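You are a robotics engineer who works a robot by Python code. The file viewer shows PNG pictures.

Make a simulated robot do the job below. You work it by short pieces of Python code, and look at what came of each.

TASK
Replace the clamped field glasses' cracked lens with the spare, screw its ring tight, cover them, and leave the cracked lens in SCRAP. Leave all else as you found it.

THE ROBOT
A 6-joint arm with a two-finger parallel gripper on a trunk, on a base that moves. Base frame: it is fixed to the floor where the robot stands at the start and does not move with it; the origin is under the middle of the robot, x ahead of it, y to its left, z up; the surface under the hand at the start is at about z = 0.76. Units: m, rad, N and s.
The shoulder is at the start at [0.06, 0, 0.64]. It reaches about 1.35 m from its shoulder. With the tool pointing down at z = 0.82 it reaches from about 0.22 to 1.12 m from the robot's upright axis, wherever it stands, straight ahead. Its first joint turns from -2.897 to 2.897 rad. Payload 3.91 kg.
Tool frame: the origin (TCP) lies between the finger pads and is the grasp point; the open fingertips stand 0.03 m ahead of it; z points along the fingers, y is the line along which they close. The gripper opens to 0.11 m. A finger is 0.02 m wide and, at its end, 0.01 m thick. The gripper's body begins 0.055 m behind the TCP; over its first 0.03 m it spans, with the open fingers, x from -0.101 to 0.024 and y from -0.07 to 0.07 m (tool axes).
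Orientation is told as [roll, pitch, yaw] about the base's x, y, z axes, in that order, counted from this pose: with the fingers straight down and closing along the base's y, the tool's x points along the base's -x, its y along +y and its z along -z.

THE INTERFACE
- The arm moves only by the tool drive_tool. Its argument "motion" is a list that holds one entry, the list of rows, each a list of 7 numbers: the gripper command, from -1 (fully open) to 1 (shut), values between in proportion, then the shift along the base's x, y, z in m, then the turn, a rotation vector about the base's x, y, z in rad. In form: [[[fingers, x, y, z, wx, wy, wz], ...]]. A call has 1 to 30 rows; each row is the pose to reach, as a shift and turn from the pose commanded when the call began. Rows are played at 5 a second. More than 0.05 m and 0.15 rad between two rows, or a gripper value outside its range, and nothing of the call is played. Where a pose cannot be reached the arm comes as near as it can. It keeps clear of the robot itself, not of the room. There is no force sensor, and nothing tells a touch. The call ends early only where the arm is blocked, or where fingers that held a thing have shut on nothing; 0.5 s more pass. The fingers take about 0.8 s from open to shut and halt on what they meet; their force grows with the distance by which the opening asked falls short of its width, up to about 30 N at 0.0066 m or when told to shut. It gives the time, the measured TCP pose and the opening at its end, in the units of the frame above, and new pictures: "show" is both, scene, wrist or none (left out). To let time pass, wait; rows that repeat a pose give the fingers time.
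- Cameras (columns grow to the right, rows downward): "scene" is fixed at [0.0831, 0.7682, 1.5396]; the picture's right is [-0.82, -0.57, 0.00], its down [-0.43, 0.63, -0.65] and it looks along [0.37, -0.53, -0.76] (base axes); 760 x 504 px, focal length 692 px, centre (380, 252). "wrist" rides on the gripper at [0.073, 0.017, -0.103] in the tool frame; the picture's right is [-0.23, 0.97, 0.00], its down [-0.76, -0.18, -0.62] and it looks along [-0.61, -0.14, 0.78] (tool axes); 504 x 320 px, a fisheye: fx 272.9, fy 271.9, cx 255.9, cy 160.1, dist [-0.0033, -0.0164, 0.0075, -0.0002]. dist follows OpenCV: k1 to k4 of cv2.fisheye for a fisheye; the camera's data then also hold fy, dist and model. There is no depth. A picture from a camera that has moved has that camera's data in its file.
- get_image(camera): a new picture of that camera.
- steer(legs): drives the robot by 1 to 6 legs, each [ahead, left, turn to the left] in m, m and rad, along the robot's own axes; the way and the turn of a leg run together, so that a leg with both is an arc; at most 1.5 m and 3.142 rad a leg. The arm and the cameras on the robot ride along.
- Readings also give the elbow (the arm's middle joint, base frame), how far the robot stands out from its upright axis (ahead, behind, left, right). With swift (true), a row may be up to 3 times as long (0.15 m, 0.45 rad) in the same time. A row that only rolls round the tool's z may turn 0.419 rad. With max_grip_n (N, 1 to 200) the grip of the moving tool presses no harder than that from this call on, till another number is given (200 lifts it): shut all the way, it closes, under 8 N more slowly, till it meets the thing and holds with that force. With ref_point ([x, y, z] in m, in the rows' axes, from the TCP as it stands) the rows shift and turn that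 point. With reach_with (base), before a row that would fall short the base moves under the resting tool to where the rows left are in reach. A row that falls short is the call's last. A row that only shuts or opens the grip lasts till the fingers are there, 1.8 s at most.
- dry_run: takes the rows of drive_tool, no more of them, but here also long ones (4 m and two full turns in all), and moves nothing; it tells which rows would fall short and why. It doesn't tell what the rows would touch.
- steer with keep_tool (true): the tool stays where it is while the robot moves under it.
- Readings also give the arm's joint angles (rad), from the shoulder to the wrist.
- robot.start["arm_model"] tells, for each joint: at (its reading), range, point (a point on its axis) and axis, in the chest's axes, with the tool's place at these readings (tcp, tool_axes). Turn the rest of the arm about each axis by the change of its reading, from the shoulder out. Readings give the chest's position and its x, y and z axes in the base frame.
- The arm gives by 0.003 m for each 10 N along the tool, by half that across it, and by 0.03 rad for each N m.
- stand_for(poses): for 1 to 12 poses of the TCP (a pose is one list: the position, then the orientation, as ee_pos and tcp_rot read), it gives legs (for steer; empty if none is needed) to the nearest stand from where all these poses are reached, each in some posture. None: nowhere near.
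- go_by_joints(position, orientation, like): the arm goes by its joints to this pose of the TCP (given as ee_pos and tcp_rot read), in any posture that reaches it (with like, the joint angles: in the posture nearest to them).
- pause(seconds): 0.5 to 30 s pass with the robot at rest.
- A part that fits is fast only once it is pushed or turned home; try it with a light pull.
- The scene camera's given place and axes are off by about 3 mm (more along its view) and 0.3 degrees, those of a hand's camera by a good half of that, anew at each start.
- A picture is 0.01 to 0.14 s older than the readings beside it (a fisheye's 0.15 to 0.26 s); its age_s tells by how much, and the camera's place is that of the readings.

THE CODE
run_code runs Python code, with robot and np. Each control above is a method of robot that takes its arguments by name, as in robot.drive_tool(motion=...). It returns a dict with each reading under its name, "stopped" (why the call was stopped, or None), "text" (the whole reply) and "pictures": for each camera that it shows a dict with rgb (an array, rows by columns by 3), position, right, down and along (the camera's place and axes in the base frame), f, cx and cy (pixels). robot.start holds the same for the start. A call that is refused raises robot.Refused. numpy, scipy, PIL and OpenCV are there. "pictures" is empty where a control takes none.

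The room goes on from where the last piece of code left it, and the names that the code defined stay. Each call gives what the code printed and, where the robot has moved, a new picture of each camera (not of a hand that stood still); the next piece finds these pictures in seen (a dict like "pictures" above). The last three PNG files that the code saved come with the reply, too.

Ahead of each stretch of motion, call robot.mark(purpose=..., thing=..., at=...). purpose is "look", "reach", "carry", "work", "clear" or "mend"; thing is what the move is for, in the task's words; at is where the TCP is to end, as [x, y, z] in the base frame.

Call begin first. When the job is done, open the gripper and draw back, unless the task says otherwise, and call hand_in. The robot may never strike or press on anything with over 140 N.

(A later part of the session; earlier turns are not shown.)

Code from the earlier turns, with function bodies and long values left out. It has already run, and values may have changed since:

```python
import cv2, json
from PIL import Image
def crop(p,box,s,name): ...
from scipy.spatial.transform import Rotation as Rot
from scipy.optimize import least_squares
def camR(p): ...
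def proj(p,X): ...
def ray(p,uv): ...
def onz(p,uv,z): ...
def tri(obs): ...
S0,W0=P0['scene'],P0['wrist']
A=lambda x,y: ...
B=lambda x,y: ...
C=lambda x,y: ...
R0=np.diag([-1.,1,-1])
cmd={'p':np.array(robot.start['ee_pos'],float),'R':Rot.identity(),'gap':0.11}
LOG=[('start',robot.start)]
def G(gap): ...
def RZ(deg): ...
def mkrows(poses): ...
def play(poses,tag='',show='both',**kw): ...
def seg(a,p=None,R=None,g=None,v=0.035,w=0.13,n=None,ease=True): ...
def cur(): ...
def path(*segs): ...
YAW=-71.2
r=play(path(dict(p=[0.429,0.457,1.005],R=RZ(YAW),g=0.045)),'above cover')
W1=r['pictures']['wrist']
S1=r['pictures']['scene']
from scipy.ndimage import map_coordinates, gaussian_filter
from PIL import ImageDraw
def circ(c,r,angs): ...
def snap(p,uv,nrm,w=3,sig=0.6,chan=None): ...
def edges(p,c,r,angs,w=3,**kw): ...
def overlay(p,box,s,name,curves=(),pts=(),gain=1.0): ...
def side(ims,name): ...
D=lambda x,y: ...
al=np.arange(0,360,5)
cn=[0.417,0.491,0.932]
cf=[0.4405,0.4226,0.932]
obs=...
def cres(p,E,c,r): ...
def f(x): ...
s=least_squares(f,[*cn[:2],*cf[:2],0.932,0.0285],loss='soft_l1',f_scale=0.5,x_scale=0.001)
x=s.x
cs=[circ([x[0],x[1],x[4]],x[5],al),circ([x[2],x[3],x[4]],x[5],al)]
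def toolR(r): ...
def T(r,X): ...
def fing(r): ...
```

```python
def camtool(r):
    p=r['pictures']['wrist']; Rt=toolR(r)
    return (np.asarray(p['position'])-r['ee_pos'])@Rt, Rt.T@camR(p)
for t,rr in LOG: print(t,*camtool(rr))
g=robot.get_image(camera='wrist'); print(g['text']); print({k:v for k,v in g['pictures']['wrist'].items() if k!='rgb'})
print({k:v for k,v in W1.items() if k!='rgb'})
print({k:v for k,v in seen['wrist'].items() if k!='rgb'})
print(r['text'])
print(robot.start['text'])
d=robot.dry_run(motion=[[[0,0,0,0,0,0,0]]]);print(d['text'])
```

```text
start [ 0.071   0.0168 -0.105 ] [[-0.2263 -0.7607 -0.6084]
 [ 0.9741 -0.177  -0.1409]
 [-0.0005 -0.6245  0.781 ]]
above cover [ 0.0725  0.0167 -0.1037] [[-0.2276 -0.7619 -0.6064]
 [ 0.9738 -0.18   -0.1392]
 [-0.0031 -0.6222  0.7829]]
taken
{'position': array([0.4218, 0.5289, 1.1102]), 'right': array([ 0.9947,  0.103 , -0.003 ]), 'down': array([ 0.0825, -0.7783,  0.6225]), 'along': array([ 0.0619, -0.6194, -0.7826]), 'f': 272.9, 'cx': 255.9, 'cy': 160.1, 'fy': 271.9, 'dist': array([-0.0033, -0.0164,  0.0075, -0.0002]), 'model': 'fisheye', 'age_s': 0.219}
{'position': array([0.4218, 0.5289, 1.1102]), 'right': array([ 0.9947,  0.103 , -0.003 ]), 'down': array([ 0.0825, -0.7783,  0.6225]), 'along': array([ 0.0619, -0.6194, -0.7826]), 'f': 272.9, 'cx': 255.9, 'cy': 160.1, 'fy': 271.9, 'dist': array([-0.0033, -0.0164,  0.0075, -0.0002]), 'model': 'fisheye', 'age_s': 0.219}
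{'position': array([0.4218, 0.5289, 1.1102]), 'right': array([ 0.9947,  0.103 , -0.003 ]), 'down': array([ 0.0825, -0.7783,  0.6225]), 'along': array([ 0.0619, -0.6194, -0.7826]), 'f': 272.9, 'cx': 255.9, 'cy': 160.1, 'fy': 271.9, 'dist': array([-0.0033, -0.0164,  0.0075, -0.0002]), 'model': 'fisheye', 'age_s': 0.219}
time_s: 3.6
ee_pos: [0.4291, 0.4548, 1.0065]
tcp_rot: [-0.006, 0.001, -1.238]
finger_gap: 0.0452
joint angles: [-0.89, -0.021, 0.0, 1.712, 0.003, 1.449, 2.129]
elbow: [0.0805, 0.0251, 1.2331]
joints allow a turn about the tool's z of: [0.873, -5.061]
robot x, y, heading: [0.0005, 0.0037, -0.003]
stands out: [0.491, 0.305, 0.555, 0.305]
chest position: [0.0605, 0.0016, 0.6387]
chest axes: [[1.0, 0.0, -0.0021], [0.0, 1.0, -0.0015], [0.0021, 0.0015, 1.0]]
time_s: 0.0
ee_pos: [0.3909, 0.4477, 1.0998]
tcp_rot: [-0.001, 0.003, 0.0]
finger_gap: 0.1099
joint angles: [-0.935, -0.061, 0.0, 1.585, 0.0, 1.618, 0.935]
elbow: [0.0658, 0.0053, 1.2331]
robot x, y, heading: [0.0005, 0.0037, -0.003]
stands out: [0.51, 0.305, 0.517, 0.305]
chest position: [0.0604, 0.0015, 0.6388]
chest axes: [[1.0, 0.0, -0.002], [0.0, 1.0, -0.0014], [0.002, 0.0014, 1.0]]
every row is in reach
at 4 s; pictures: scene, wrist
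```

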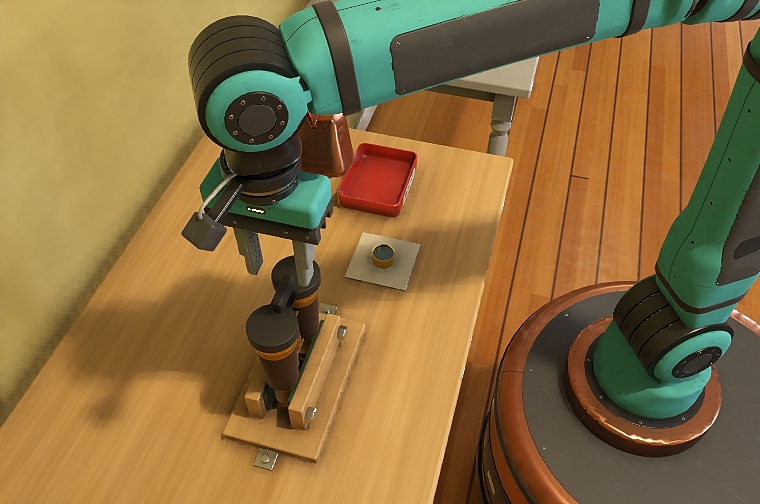

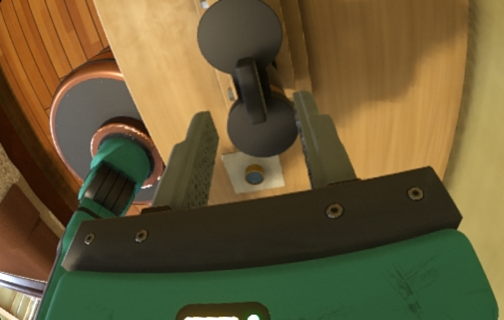

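```python
AM=robot.start['arm_model']
def fk(r):
    q=np.array(r['joint angles'])-np.array(AM['at']); Rm=np.eye(3); t=np.zeros(3)
    for i in range(7):
        a=np.array(AM['axis'][i],float)
        if np.linalg.norm(a)<0.5: continue
        a/=np.linalg.norm(a); pt=np.array(AM['point'][i]); Ri=Rot.from_rotvec(a*q[i]).as_matrix()
        t=t+Rm@(pt-Ri@pt); Rm=Rm@Ri
    p=Rm@np.array(AM['tcp'])+t; Rt=Rm@np.array(AM['tool_axes']).T
    Cx=np.array(r['chest axes']).T
    return np.array(r['chest position'])+Cx@p, Cx@Rt
def eul(Rt): return Rot.from_matrix(Rt@R0).as_euler('xyz',degrees=True)
MP=np.array([0.0728,0.0168,-0.1033]); MR=Rot.from_matrix(np.stack([camtool(x)[1] for _,x in LOG])).mean().as_matrix()
def fromcam(r):
    p=r['pictures']['wrist']; Rt=camR(p)@MR.T; return np.asarray(p['position'])-Rt@MP,Rt
def rep(r):
    a,b=fk(r); c,d=fromcam(r)
    print(' read',np.array(r['ee_pos']),np.degrees(r['tcp_rot']).round(2),'| fk',a,eul(b).round(2),'| cam',c,eul(d).round(2))
for t,x in LOG: rep(x)
E=lambda x,y:(180+(x-675)/5,y/5)
for z in (0.935,0.94):
    print('handle foot',onz(W1,E(1008,288),z))
for z in (0.948,0.951,0.954):
    print(z,'top near',onz(W1,E(995,332),z),'top far',onz(W1,E(1070,615),z))
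overlay(W1,(215,40,295,140),10,'a.png',gain=1.8);overlay(W0,(240,55,310,110),14,'b.png',gain=1.8)
```

```text
read [0.3909 0.4477 1.0998] [-0.06  0.17  0.  ] | fk [0.3884 0.4466 1.1008] [-0.02  0.01 -0.  ] | cam [0.3928 0.4476 1.1016] [-0.15  0.11  0.04]
 read [0.4291 0.4548 1.0065] [ -0.34   0.06 -70.93] | fk [0.4256 0.454  1.0082] [ -0.02   0.19 -71.01] | cam [0.4292 0.4547 1.0068] [ -0.25   0.12 -70.97]
handle foot [0.4207 0.4754 0.935 ]
handle foot [0.4207 0.4769 0.94  ]
0.948 top near [0.4197 0.4734 0.948 ] top far [0.4334 0.4334 0.948 ]
0.951 top near [0.4197 0.4744 0.951 ] top far [0.4331 0.4351 0.951 ]
0.954 top near [0.4198 0.4754 0.954 ] top far [0.4329 0.4369 0.954 ]
at 4 s; pictures: a.png, b.png
```

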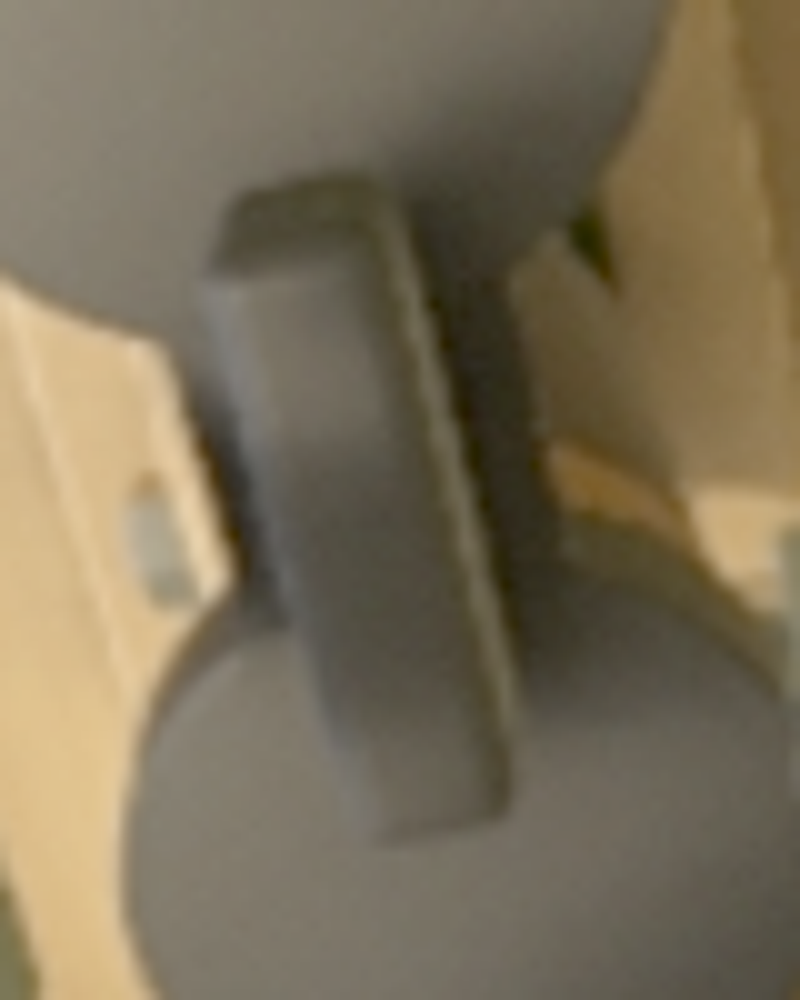

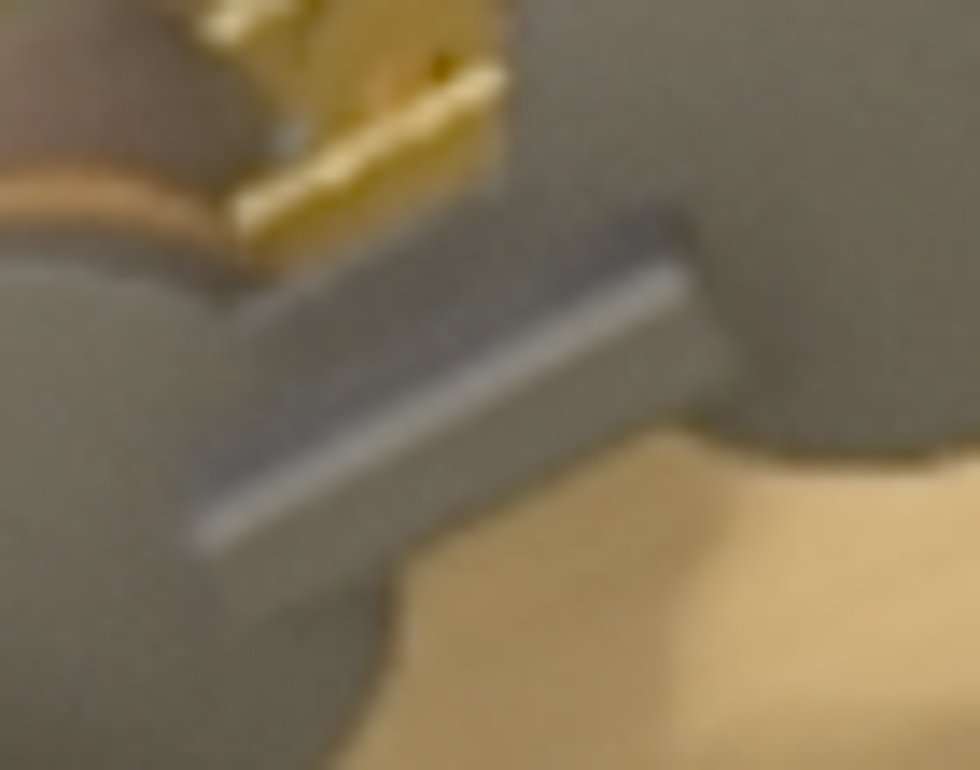

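```python
YAW=-71.4
robot.mark(purpose='reach',thing='cover of the field glasses',at=[0.4273,0.457,0.972])
r=play(path(dict(p=[0.4272,0.4586,0.9705],R=RZ(YAW),g=0.03,n=4)),'at cover');rep(r)
W2=r['pictures']['wrist'];S2=r['pictures']['scene']
overlay(W2,(140,0,380,220),5,'a.png',cs+[fing(r)],gain=1.4);overlay(S2,(225,230,335,370),8,'b.png',[fing(r)],gain=1.4)
```

```text
2 at cover n 4 t 5.4 pos [0.426, 0.458, 0.9722] err mm [-1.2 -0.6  1.7] rot deg [ -0.11   0.06 -71.51] gap 0.0289 j7 2.143  
 read [0.426  0.458  0.9722] [ -0.11   0.06 -71.51] | fk [0.4237 0.4559 0.9729] [  0.05   0.17 -71.53] | cam [0.4267 0.4585 0.9726] [ -0.17   0.21 -71.53]
at 5 s; pictures: scene, wrist, a.png, b.png
```

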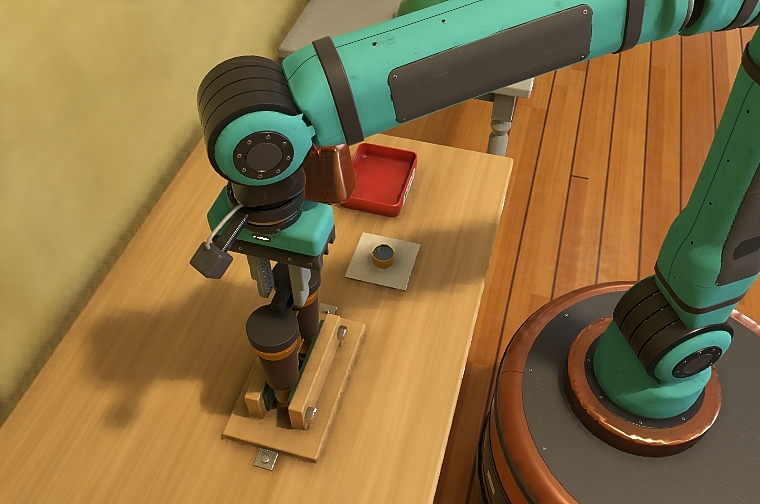

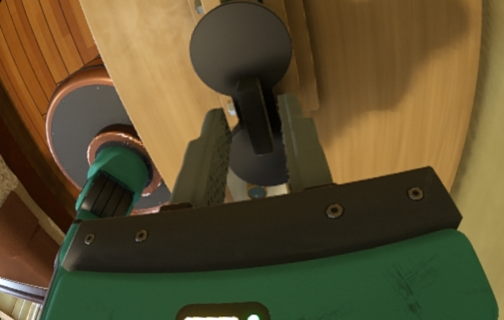

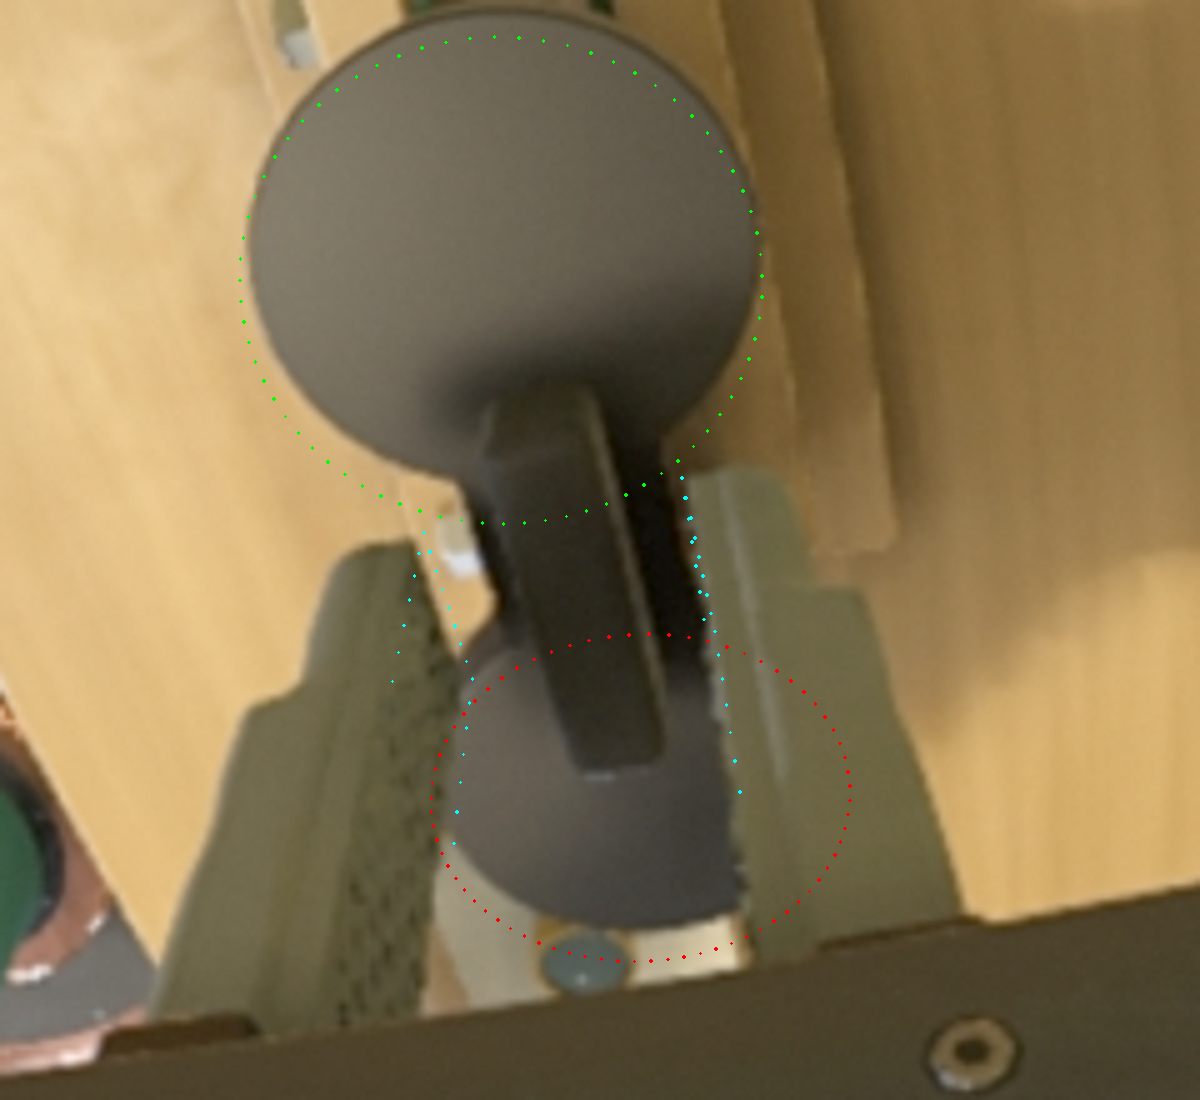

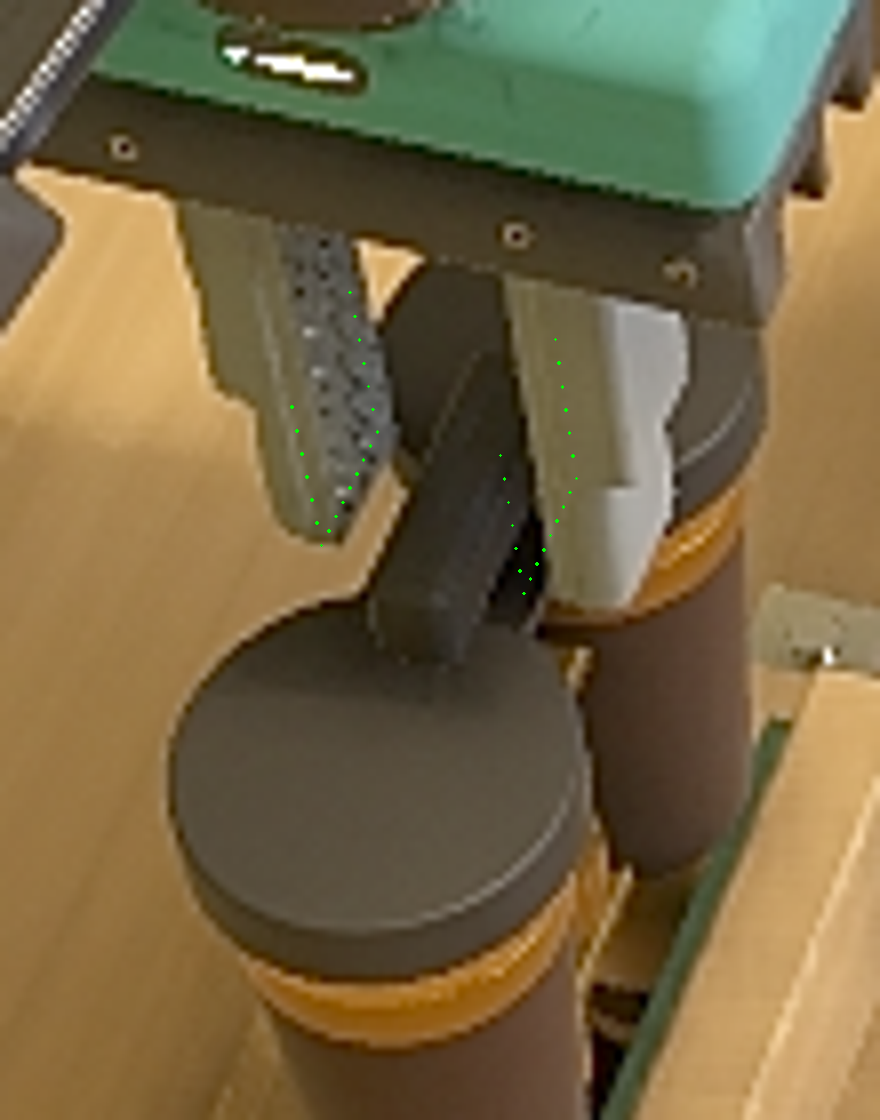

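```python
class BA:
    def __init__(s):
        s.v={}; s.pri={}; s.obs=[]; s.frames=[]
        s.add('sc',np.zeros(6),[.003]*3+[.0052]*3); s.add('wm',np.zeros(6),[.0017]*3+[.003]*3)
        s.add('fkb',np.zeros(6),[.004]*3+[.005]*3); s.add('fkt',np.zeros(6),[.001]*3+[.002]*3); s.add('cb',np.zeros(6),[.0003]*3+[.002]*3)
    def add(s,n,x,sig=None,mean=None):
        s.v[n]=np.array(x,float).ravel()
        if sig is not None: s.pri[n]=(np.array(x if mean is None else mean,float).ravel(),np.array(sig,float))
    def frame(s,i):
        if i not in s.frames:
            r=LOG[i][1]; s.frames.append(i); s.add('f%d'%i,np.zeros(6)); r['_R']=toolR(r); r['_fk']=fk(r); r['_c']=fromcam(r)
    def tool(s,i,v=None):
        v=v or s.v; r=LOG[i][1]; x=v['f%d'%i]
        return np.array(r['ee_pos'])+x[:3],cv2.Rodrigues(x[3:])[0]@r['_R']
    def cam(s,i,c,v=None):
        v=v or s.v; p=dict(LOG[i][1]['pictures']['wrist' if c=='w' else 'scene'])
        if c=='w':
            t,Rt=s.tool(i,v); pos=t+Rt@(MP+v['wm'][:3]); Rc=Rt@cv2.Rodrigues(v['wm'][3:])[0]@MR
        else:
            pos=S0['position']+v['sc'][:3]; Rc=cv2.Rodrigues(v['sc'][3:])[0]@RS0
        p.update(position=pos,right=Rc[:,0],down=Rc[:,1],along=Rc[:,2],R=Rc); return p
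    def tp(s,i,X,v=None):
        t,Rt=s.tool(i,v); return t+np.asarray(X)@Rt.T
    def pt(s,i,c,fn,uv,sig=0.5,tag=''):
        s.frame(i); s.obs.append(('p',i,c,fn,np.array(uv,float),sig,tag))
    def ci(s,i,c,fn,E,sig=0.4,tag=''):
        s.frame(i)
        if len(E): s.obs.append(('c',i,c,fn,E,sig*np.sqrt(max(1,len(E)/5)),tag))
    def drop(s,tag): s.obs=[o for o in s.obs if o[-1]!=tag]
    def res(s,v,verbose=False):
        out=[(v[n]-m)/sg for n,(m,sg) in s.pri.items()]
        def dr(A,B): M=A@B.T; return 0.5*np.array([M[2,1]-M[1,2],M[0,2]-M[2,0],M[1,0]-M[0,1]])
        for i in s.frames:
            r=LOG[i][1]; x=v['f%d'%i]; t,Rt=s.tool(i,v)
            out+=[x[:3]/.0009,x[3:]/.002,(t-r['_c'][0]-Rt@v['cb'][:3])/.0009,(dr(Rt,r['_c'][1])-Rt@v['cb'][3:])/.002,
                  (t-r['_fk'][0]-v['fkb'][:3]-Rt@v['fkt'][:3])/.0005,(dr(Rt,r['_fk'][1])-v['fkb'][3:]-Rt@v['fkt'][3:])/.001]
        cams={}
        for k,i,c,fn,uv,sig,tag in s.obs:
            key=(i,c) if c=='w' else 's'
            if key not in cams: cams[key]=s.cam(i,c,v)
            p=cams[key]
            e=(proj(p,fn(v))[0]-uv) if k=='p' else cres(p,uv,*fn(v))
            if verbose: print(tag,i,c,e.round(2) if k=='p' else (len(e),e.mean().round(2),e.std().round(2)))
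            e=np.sign(e)*np.sqrt(2*(np.sqrt(1+(e/0.8)**2)-1))*0.8
            out.append(e/sig)
        return np.concatenate(out)
    def solve(s,only=None):
        names=[n for n in s.v if only is None or n in only]; sz=np.cumsum([0]+[len(s.v[n]) for n in names])
        def un(x):
            v=dict(s.v); v.update({n:x[sz[k]:sz[k+1]] for k,n in enumerate(names)}); return v
        o=least_squares(lambda x:s.res(un(x)),np.concatenate([s.v[n] for n in names]),x_scale=0.001,max_nfev=12,ftol=1e-4)
        s.v=un(o.x); sd=np.sqrt(np.diag(np.linalg.pinv(o.jac.T@o.jac))); s.sd={n:sd[sz[k]:sz[k+1]] for k,n in enumerate(names)}
        print('cost',round(o.cost,1),len(o.fun))
    def show(s,*ns):
        for n in ns: print(n,s.v[n],'+-',(s.sd.get(n,np.zeros(1))*1000).round(1))
def camR(p):
    if 'R' in p: return p['R']
    M=np.stack([p['right'],p['down'],p['along']],1).astype(float)
    u,_,vt=np.linalg.svd(M); return u@vt
def rays(p,E):
    E=np.atleast_2d(E)
    if p.get('model')=='fisheye':
        x=(E[:,0]-p['cx'])/p['f']; y=(E[:,1]-p['cy'])/p['fy']; td=np.hypot(x,y)+1e-12; th=td; k=p['dist']
        for i in range(5): t2=th*th; th=td/(1+t2*(k[0]+t2*(k[1]+t2*(k[2]+t2*k[3]))))
        d=np.stack([np.sin(th)*x/td,np.sin(th)*y/td,np.cos(th)],1)
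    else: d=np.stack([(E[:,0]-p['cx'])/p['f'],(E[:,1]-p['cy'])/p['f'],np.ones(len(E))],1)
    return d@camR(p).T
def onzs(p,E,z):
    d=rays(p,E); o=np.asarray(p['position']); return o+d*((z-o[2])/d[:,2])[:,None]
def cres(p,E,c,r):
    X=onzs(p,E,c[2]); a=np.degrees(np.arctan2(X[:,1]-c[1],X[:,0]-c[0]))
    uv=proj(p,circ(c,r,a)); t=proj(p,circ(c,r,a+0.5))-uv; n=np.stack([t[:,1],-t[:,0]],1); n/=np.linalg.norm(n,axis=1)[:,None]
    return ((E-uv)*n).sum(1)
RS0=camR(S0)
ba=BA()
def K(x0,y0,s): return lambda x,y:(x0+x/s,y0+y/s)
ba.add('scr',[0.024,0.025,0.047,-0.062],[.003,.02,.02,.02]); ba.add('fin',[0.01,0.03,0.0],[.0007,.001,.0004])
def scr(i,k): return lambda v:ba.tp(i,[v['scr'][0],[-v['scr'][2],-v['scr'][1],v['scr'][1],v['scr'][2]][k-1],v['scr'][3]],v)
def fc(i,sx,sy): return lambda v:ba.tp(i,[sx*v['fin'][0],sy*(LOG[i][1]['finger_gap']/2+v['fin'][2]),v['fin'][1]],v)
for k,uv in zip((1,2,3,4),[(89.5,238.7),(141,236),(334.5,211),(415.3,193.3)]): ba.pt(0,'w',scr(0,k),uv,0.7,'scr')
k0=K(215,120,6);k1=K(200,180,5);k2=K(225,230,8);kw2=K(140,0,5)
for i,k,uv in [(0,4,k0(404,400)),(0,3,k0(502,311)),(1,3,k1(173,212)),(1,2,k1(430,266)),(1,1,k1(536,289)),(2,3,k2(123,147)),(2,2,k2(516,235)),(2,1,k2(680,272))]: ba.pt(i,'s',scr(i,k),uv,0.3,'scr')
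for i,c,sx,sy,uv in [(0,'w',1,-1,C(397,555)),(0,'w',-1,-1,C(453,666)),(0,'w',1,1,(350.8,83.2)),(0,'w',-1,1,(352,112.8)),(1,'w',1,-1,D(438,443)),(1,'w',-1,-1,D(477,550)),(1,'w',1,1,D(773,371)),(2,'w',1,-1,kw2(415,540)),(2,'w',1,1,kw2(686,476)),
   (0,'s',-1,-1,k0(714,380)),(0,'s',1,-1,k0(808,421)),(1,'s',1,1,k1(283,474)),(1,'s',-1,1,k1(316,413)),(2,'s',1,1,k2(343,545)),(2,'s',-1,1,k2(399,440))]:
    ba.pt(i,c,fc(i,sx,sy),uv,0.7,'fin')
def lm(n,obs,sig=0.5):
    for i,c,uv in obs: ba.frame(i)
    if n not in ba.v: ba.add(n,tri([(ba.cam(i,c),uv) for i,c,uv in obs])[0])
    for i,c,uv in obs: ba.pt(i,c,lambda v:v[n],uv,sig,n)
lm('c1',[(0,'s',B(209,881)),(0,'w',C(499,417))])
lm('c2',[(0,'s',B(575,962)),(0,'w',C(361,248)),(1,'w',D(486,621))])
lm('c3',[(0,'s',B(662,686)),(0,'w',C(218,374)),(1,'w',D(541,774))])
lm('c4',[(0,'s',B(321,613)),(0,'w',C(351,524)),(1,'w',D(739,743))])
lm('lt',[(0,'s',B(440,735)),(0,'w',C(341,408)),(1,'w',D(618,711)),(2,'w',kw2(584,962))])
lm('b1',[(0,'s',A(293,1028)),(0,'w',C(1154,46))])
lm('bc1',[(0,'s',A(741,424)),(0,'w',C(567,212))],0.8)
lm('bc2',[(0,'s',A(100,917)),(0,'w',C(1199,206))],0.8)
ba.add('cap',[0.4154,0.4906,0.4378,0.4242,0.937,0.0272])
capn=lambda v:([v['cap'][0],v['cap'][1],v['cap'][4]],v['cap'][5]); capf=lambda v:([v['cap'][2],v['cap'][3],v['cap'][4]],v['cap'][5])
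for i in (0,1):
    ba.ci(i,'w',capn,obs['n'][i][1],tag='capn'); ba.ci(i,'w',capf,obs['f'][i][1],tag='capf')
ba.ci(2,'w',capn,edges(W2,onz(W2,kw2(505,262),0.937),0.0272,np.r_[np.arange(-20,70,5),np.arange(140,250,5)],w=5),tag='capn')
ba.ci(2,'w',capf,np.array([kw2(520,902),kw2(570,922),kw2(640,930),kw2(700,922),kw2(470,865)]),tag='capf')
ba.ci(0,'s',capn,edges(S0,onz(S0,A(324,430),0.93),0.028,np.arange(-50,50,5)),tag='capn')
ba.ci(0,'s',capf,edges(S0,onz(S0,A(431,199),0.93),0.028,np.arange(-130,50,5)),tag='capf')
k9=K(235,245,9)
ba.ci(0,'s',capn,np.array([k9(300,913),k9(400,897),k9(500,838),k9(553,750),k9(200,893)]),0.7,tag='capn')
import time;t0=time.time();ba.solve();print(time.time()-t0);ba.show(*ba.v);_=ba.res(ba.v,True);print(ba.tool(2)[0],eul(ba.tool(2)[1]))
```

```text
cost 55.7 430
1.6259045600891113
sc [ 0.0027  0.     -0.0005 -0.0014 -0.0004  0.0037] +- [1.6 1.5 1.8 1.6 1.9 2.2]
wm [-0.0002  0.0014 -0.0001  0.0016  0.0009  0.0012] +- [0.4 0.2 0.9 1.2 1.7 1.8]
fkb [ 0.0035  0.0015 -0.0007 -0.0017  0.0027  0.0004] +- [0.6 0.6 1.1 1.4 1.4 2.1]
fkt [ 0.0003 -0.0004  0.      0.0001 -0.0004 -0.0001] +- [0.5 0.5 1.  1.2 1.3 1.9]
cb [ 0.0001 -0.      0.0001 -0.0005 -0.0003 -0.    ] +- [0.3 0.3 0.3 1.2 1.2 1.2]
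scr [ 0.0232  0.0252  0.0457 -0.0638] +- [0.3 0.1 0.2 0.9]
fin [0.0094 0.03   0.0007] +- [0.2 0.9 0.2]
f0 [ 0.0008 -0.0002  0.0006 -0.001  -0.0005  0.0002] +- [0.5 0.5 0.5 1.2 1.2 1.2]
f1 [-0.0002  0.0009 -0.0005  0.0028 -0.0021 -0.0006] +- [0.4 0.4 0.4 1.2 1.1 1.2]
f2 [ 0.0004 -0.0006  0.0009 -0.0004  0.0008  0.    ] +- [0.4 0.4 0.4 1.2 1.2 1.2]
c1 [0.4792 0.2887 0.7611] +- [2.6 3.1 5.9]
c2 [0.3936 0.2606 0.7629] +- [0.9 1.8 2.9]
c3 [0.4207 0.1809 0.7686] +- [1.1 2.5 3.3]
c4 [0.5053 0.2073 0.7661] +- [1.6 2.7 3.8]
lt [0.4492 0.2356 0.7827] +- [0.9 1.9 2.7]
b1 [0.3911 0.5624 0.7654] +- [1.1 0.9 2.7]
bc1 [0.4032 0.3462 0.7735] +- [2.  2.6 5.7]
bc2 [0.4522 0.5694 0.7695] +- [1.8 1.1 3.8]
cap [0.416  0.4916 0.4388 0.4238 0.9353 0.0273] +- [0.4 0.5 0.5 0.6 1.2 0.1]
scr 0 w [0.   0.36]
scr 0 w [0.06 0.18]
scr 0 w [ 0.39 -0.38]
scr 0 w [-0.11 -0.03]
scr 0 s [-0.17  0.09]
scr 0 s [0.23 0.  ]
scr 1 s [-0.12  0.16]
scr 1 s [-0.41  0.23]
scr 1 s [-0.4   0.14]
scr 2 s [ 0.25 -0.37]
scr 2 s [ 0.33 -0.16]
scr 2 s [ 0.24 -0.14]
fin 0 w [ 0.38 -0.06]
fin 0 w [0.02 0.09]
fin 0 w [-0.76  0.03]
fin 0 w [-0.25 -0.11]
fin 1 w [-0.31 -0.1 ]
fin 1 w [-0.05  0.19]
fin 1 w [-1.1   0.39]
fin 2 w [ 0.09 -0.55]
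fin 2 w [0.06 0.8 ]
fin 0 s [ 0.19 -0.32]
fin 0 s [0.07 0.55]
fin 1 s [-0.55  0.52]
fin 1 s [-0.34 -0.62]
fin 2 s [ 0.2  -0.15]
fin 2 s [-0.22 -0.33]
c1 0 s [0.15 0.01]
c1 0 w [0.15 0.12]
c2 0 s [-0.13  0.08]
c2 0 w [-0.17 -0.05]
c2 1 w [0.   0.03]
c3 0 s [-0.17  0.12]
c3 0 w [-0.2 -0.3]
c3 1 w [0.19 0.21]
c4 0 s [-0.21  0.08]
c4 0 w [-0.28 -0.02]
c4 1 w [-0.04 -0.01]
lt 0 s [-0.03  0.51]
lt 0 w [-0.09  0.29]
lt 1 w [-0.19  0.01]
lt 2 w [0.16 0.24]
b1 0 s [0.61 0.14]
b1 0 w [0.42 0.85]
bc1 0 s [-0.04  0.  ]
bc1 0 w [-0.04 -0.03]
bc2 0 s [0.32 0.14]
bc2 0 w [0.21 0.48]
capn 0 w (32, np.float64(-0.04), np.float64(0.21))
capf 0 w (36, np.float64(0.01), np.float64(0.15))
capn 1 w (40, np.float64(-0.4), np.float64(1.18))
capf 1 w (30, np.float64(-0.53), np.float64(0.5))
capn 2 w (40, np.float64(0.11), np.float64(0.41))
capf 2 w (5, np.float64(0.26), np.float64(0.21))
capn 0 s (19, np.float64(0.17), np.float64(0.14))
capf 0 s (36, np.float64(0.06), np.float64(0.18))
capn 0 s (5, np.float64(0.33), np.float64(0.2))
[0.4264 0.4574 0.9731] [ -0.1631   0.0508 -71.5036]
at 5 s; pictures: none, as the robot has not moved
```

```python
SC=ba.cam(0,'s'); CEN=np.array([0.4274,0.4577,0]); U=np.array([np.cos(np.radians(108.6)),np.sin(np.radians(108.6)),0]); V=np.array([U[1],-U[0],0]); Z=np.array([0,0,1.])
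def uvw(X): X=np.asarray(X)-CEN; return np.array([X@U,X@V,X[2]])
for n,uv in [('front far',(513,158)),('front near',(433,503)),('back far',(205,137)),('back near',(0,427)),('plate',(316,463)),('plate',(222,438)),('plate',(365,327))]:
    X=onz(SC,uv,0.762);print(n,X,uvw(X))
print(uvw(ba.v['lt']))
robot.mark(purpose='reach',thing='cover of the field glasses',at=[0.4274,0.4577,0.969])
pg=cmd['p']+[0.001,0.0003,-0.004]
r=play([(pg,cmd['R'],0.022),(pg,cmd['R'],0.0)],'grip cover',max_grip_n=30);rep(r)
overlay(r['pictures']['wrist'],(140,0,380,220),4,'a.png',gain=1.4)
```

```text
front far [ 0.3996 -0.0743  0.762 ] [-0.4954 -0.1961  0.762 ]
front near [0.203  0.4939 0.762 ] [ 0.1059 -0.2011  0.762 ]
back far [0.86  0.18  0.762] [-0.4012  0.3215  0.762 ]
back near [0.6838 0.7149 0.762 ] [0.162  0.3251 0.762 ]
plate [0.3405 0.5321 0.762 ] [ 0.0982 -0.0586  0.762 ]
plate [0.4526 0.5718 0.762 ] [0.1001 0.0603 0.762 ]
plate [0.4049 0.3433 0.762 ] [-0.1013 -0.0578  0.762 ]
[-0.2175 -0.0502  0.7827]
3 grip cover n 2 t 6.1 pos [0.4267, 0.4577, 0.9704] err mm [-1.5 -1.2  3.9] rot deg [ -0.06   0.06 -71.51] gap 0.0111 j7 2.142  
 read [0.4267 0.4577 0.9704] [ -0.06   0.06 -71.51] | fk [0.4245 0.4563 0.9716] [  0.04   0.15 -71.52] | cam [0.4282 0.4575 0.9716] [ -0.11   0.09 -71.52]
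at 6 s; pictures: scene, wrist, a.png
```

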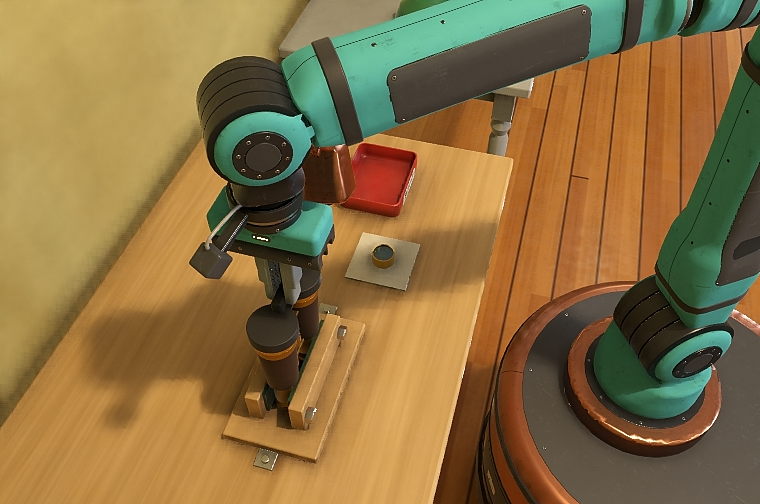

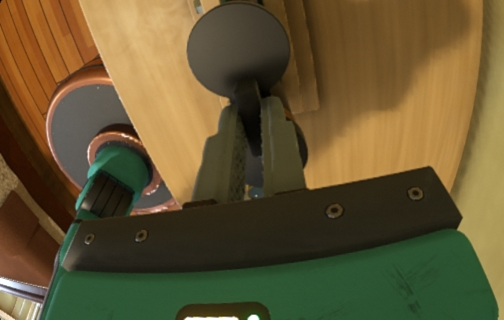

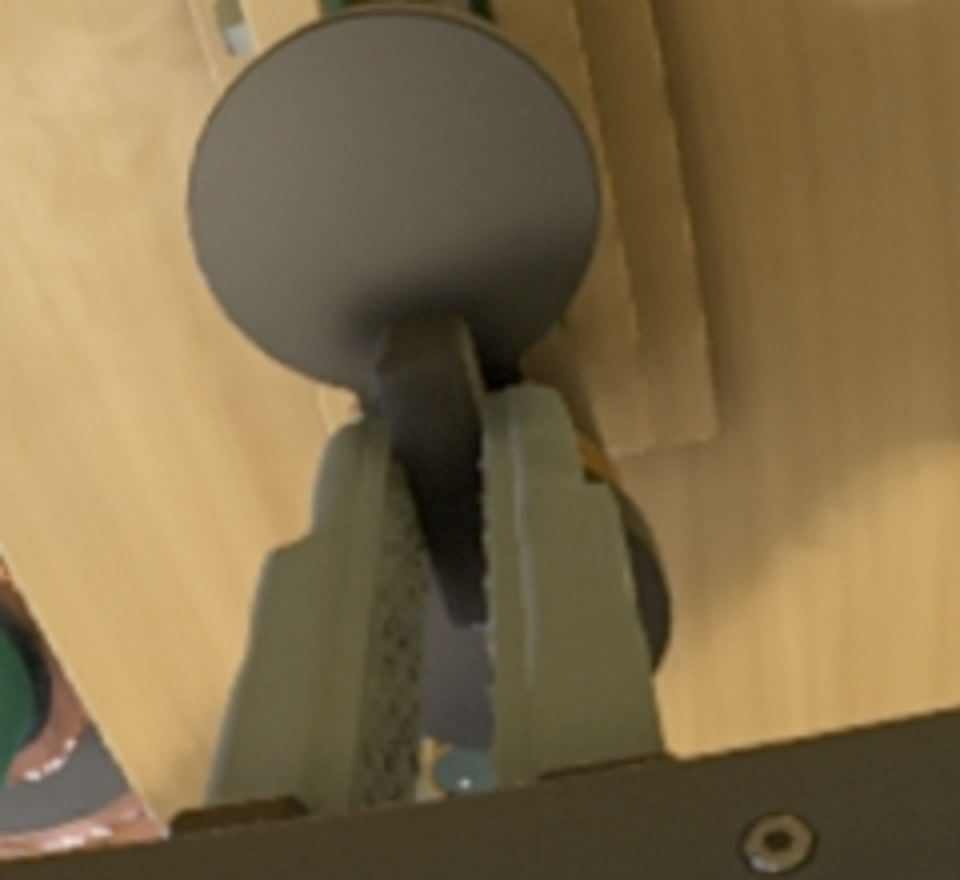

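```python
COVER_CMD=cur()
robot.mark(purpose='carry',thing='cover of the field glasses',at=[0.4274,0.4577,1.015])
p0=cmd['p'].copy()
r=play([(p0+Z*dz,cmd['R'],0) for dz in (0.005,0.011,0.02,0.034,0.046)],'lift cover');rep(r)
overlay(r['pictures']['wrist'],(140,0,380,220),4,'a.png',gain=1.4);overlay(r['pictures']['scene'],(225,220,345,380),7,'b.png',gain=1.3)
```

```text
4 lift cover n 5 t 7.6 pos [0.4267, 0.4578, 1.0154] err mm [-1.5 -1.1  2.9] rot deg [ -0.23   0.06 -71.51] gap 0.0111 j7 2.142  
 read [0.4267 0.4578 1.0154] [ -0.23   0.06 -71.51] | fk [0.4249 0.4564 1.0158] [  0.01   0.14 -71.52] | cam [0.4297 0.4573 1.0141] [ -0.29   0.06 -71.55]
at 8 s; pictures: scene, wrist, a.png, b.png
```

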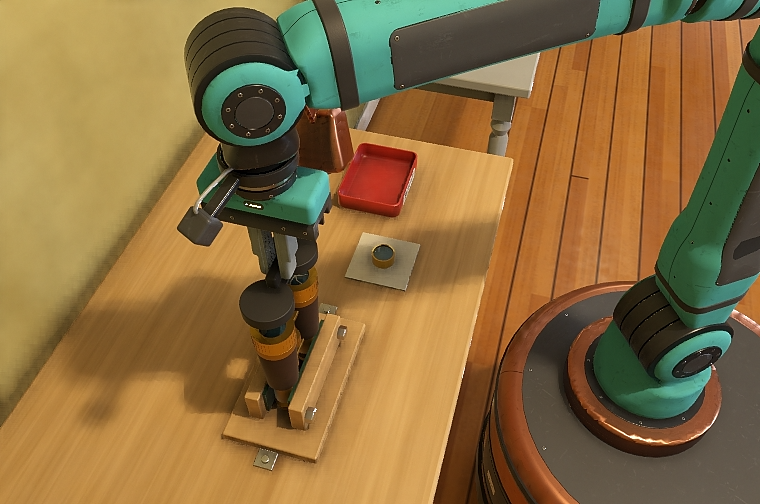

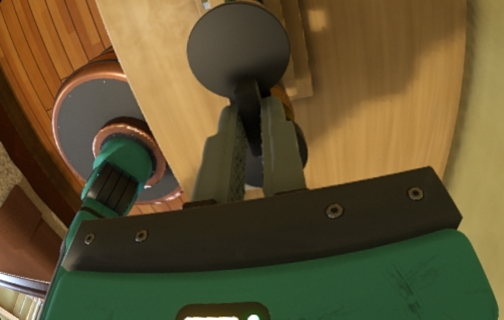

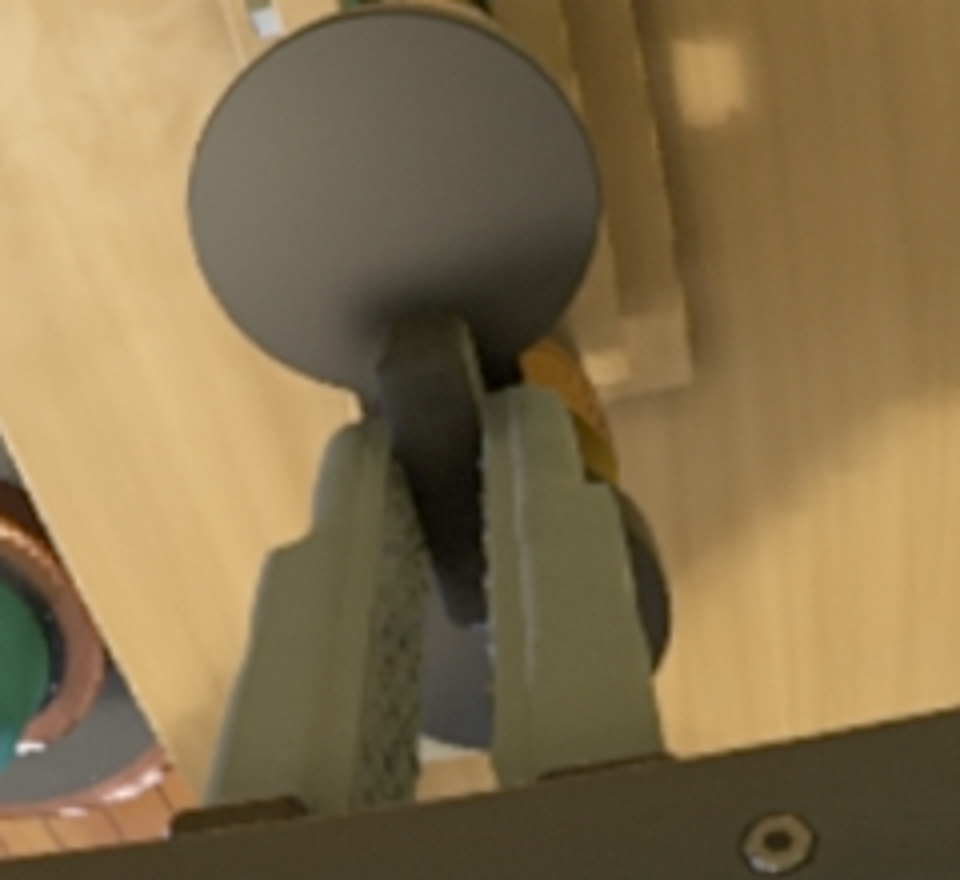

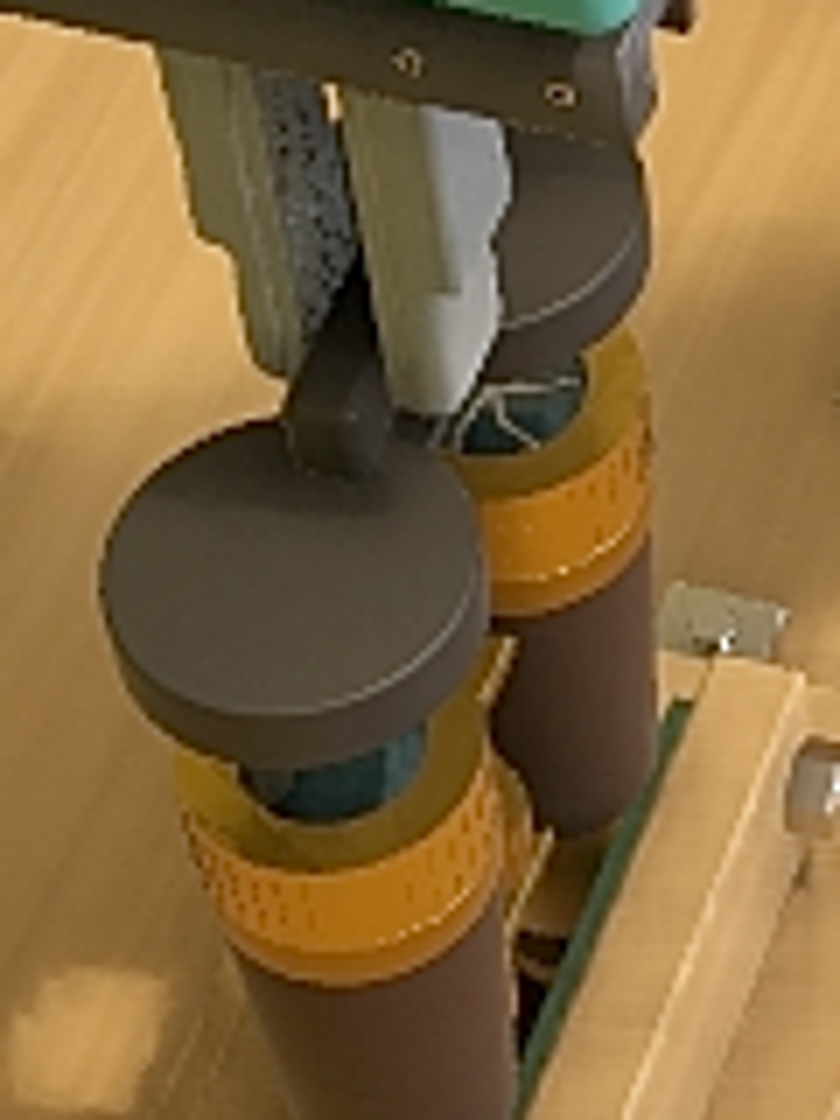

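```python
from scipy.interpolate import PchipInterpolator
def flow(wps,v=0.042,w=0.13,acc=0.4,end=0.25):
    # wps: (pos, yaw deg, gap); smooth curve from the commanded pose, eased at both ends
    W=np.array([[*cmd['p'],cmd['yaw'],cmd['gap']]]+[[*p,y,g] for p,y,g in wps],float)
    cost=lambda d:np.maximum(np.linalg.norm(d[:,:3],axis=1)/v,np.radians(np.abs(d[:,3]))/w)
    s=np.r_[0,np.cumsum(np.maximum(cost(np.diff(W,axis=0)),1e-3))]; F=PchipInterpolator(s,W,axis=0)
    ss=np.linspace(0,s[-1],600); L=np.r_[0,np.cumsum(cost(np.diff(F(ss),axis=0))+1e-9)]
    n=1
    while True:
        k=np.arange(n); st=np.minimum(1,np.minimum(acc*(k+1),end*(n-k)))
        if st.sum()>=L[-1]: break
        n+=1
    Q=F(np.interp(np.cumsum(st)/st.sum()*L[-1],L,ss)); Q[-1]=W[-1]
    return [(q[:3],q[3],q[4]) for q in Q]
cmd['yaw']=YAW
def run(rows,tag='',**kw):
    r=play([(np.array(p,float),RZ(y),g) for p,y,g in rows],tag,**kw); cmd['yaw']=rows[-1][1]; r['cmd']['yaw']=cmd['yaw']
    if 'wrist' in r['pictures']: rep(r)
    return r
def at(p,z): return np.array([p[0],p[1],z])
pc=COVER_CMD[0]; PARK=pc+0.15*V
robot.mark(purpose='carry',thing='cover of the field glasses',at=list(at(PARK,0.81)))
r=run(flow([(at(pc+0.07*V,1.012),YAW,0),(at(pc+0.135*V,0.94),YAW,0),(at(PARK,0.87),YAW,0),(at(PARK,0.822),YAW,0)]),'cover over table')
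overlay(r['pictures']['wrist'],(0,0,504,320),3,'a.png',gain=1.3);overlay(r['pictures']['scene'],(235,245,335,375),9,'b.png',gain=1.2);overlay(r['pictures']['scene'],(120,290,260,420),7,'c.png',gain=1.3)
```

```text
5 cover over table n 10 t 10.3 pos [0.569, 0.5053, 0.8246] err mm [-1.4 -1.4  2.6] rot deg [ -0.23   0.06 -71.51] gap 0.0111 j7 2.028  
 read [0.569  0.5053 0.8246] [ -0.23   0.06 -71.51] | fk [0.5688 0.5034 0.8268] [  0.01   0.13 -71.55] | cam [0.5706 0.5055 0.8246] [ -0.23   0.08 -71.51]
at 10 s; pictures: scene, wrist, a.png, b.png, c.png
```

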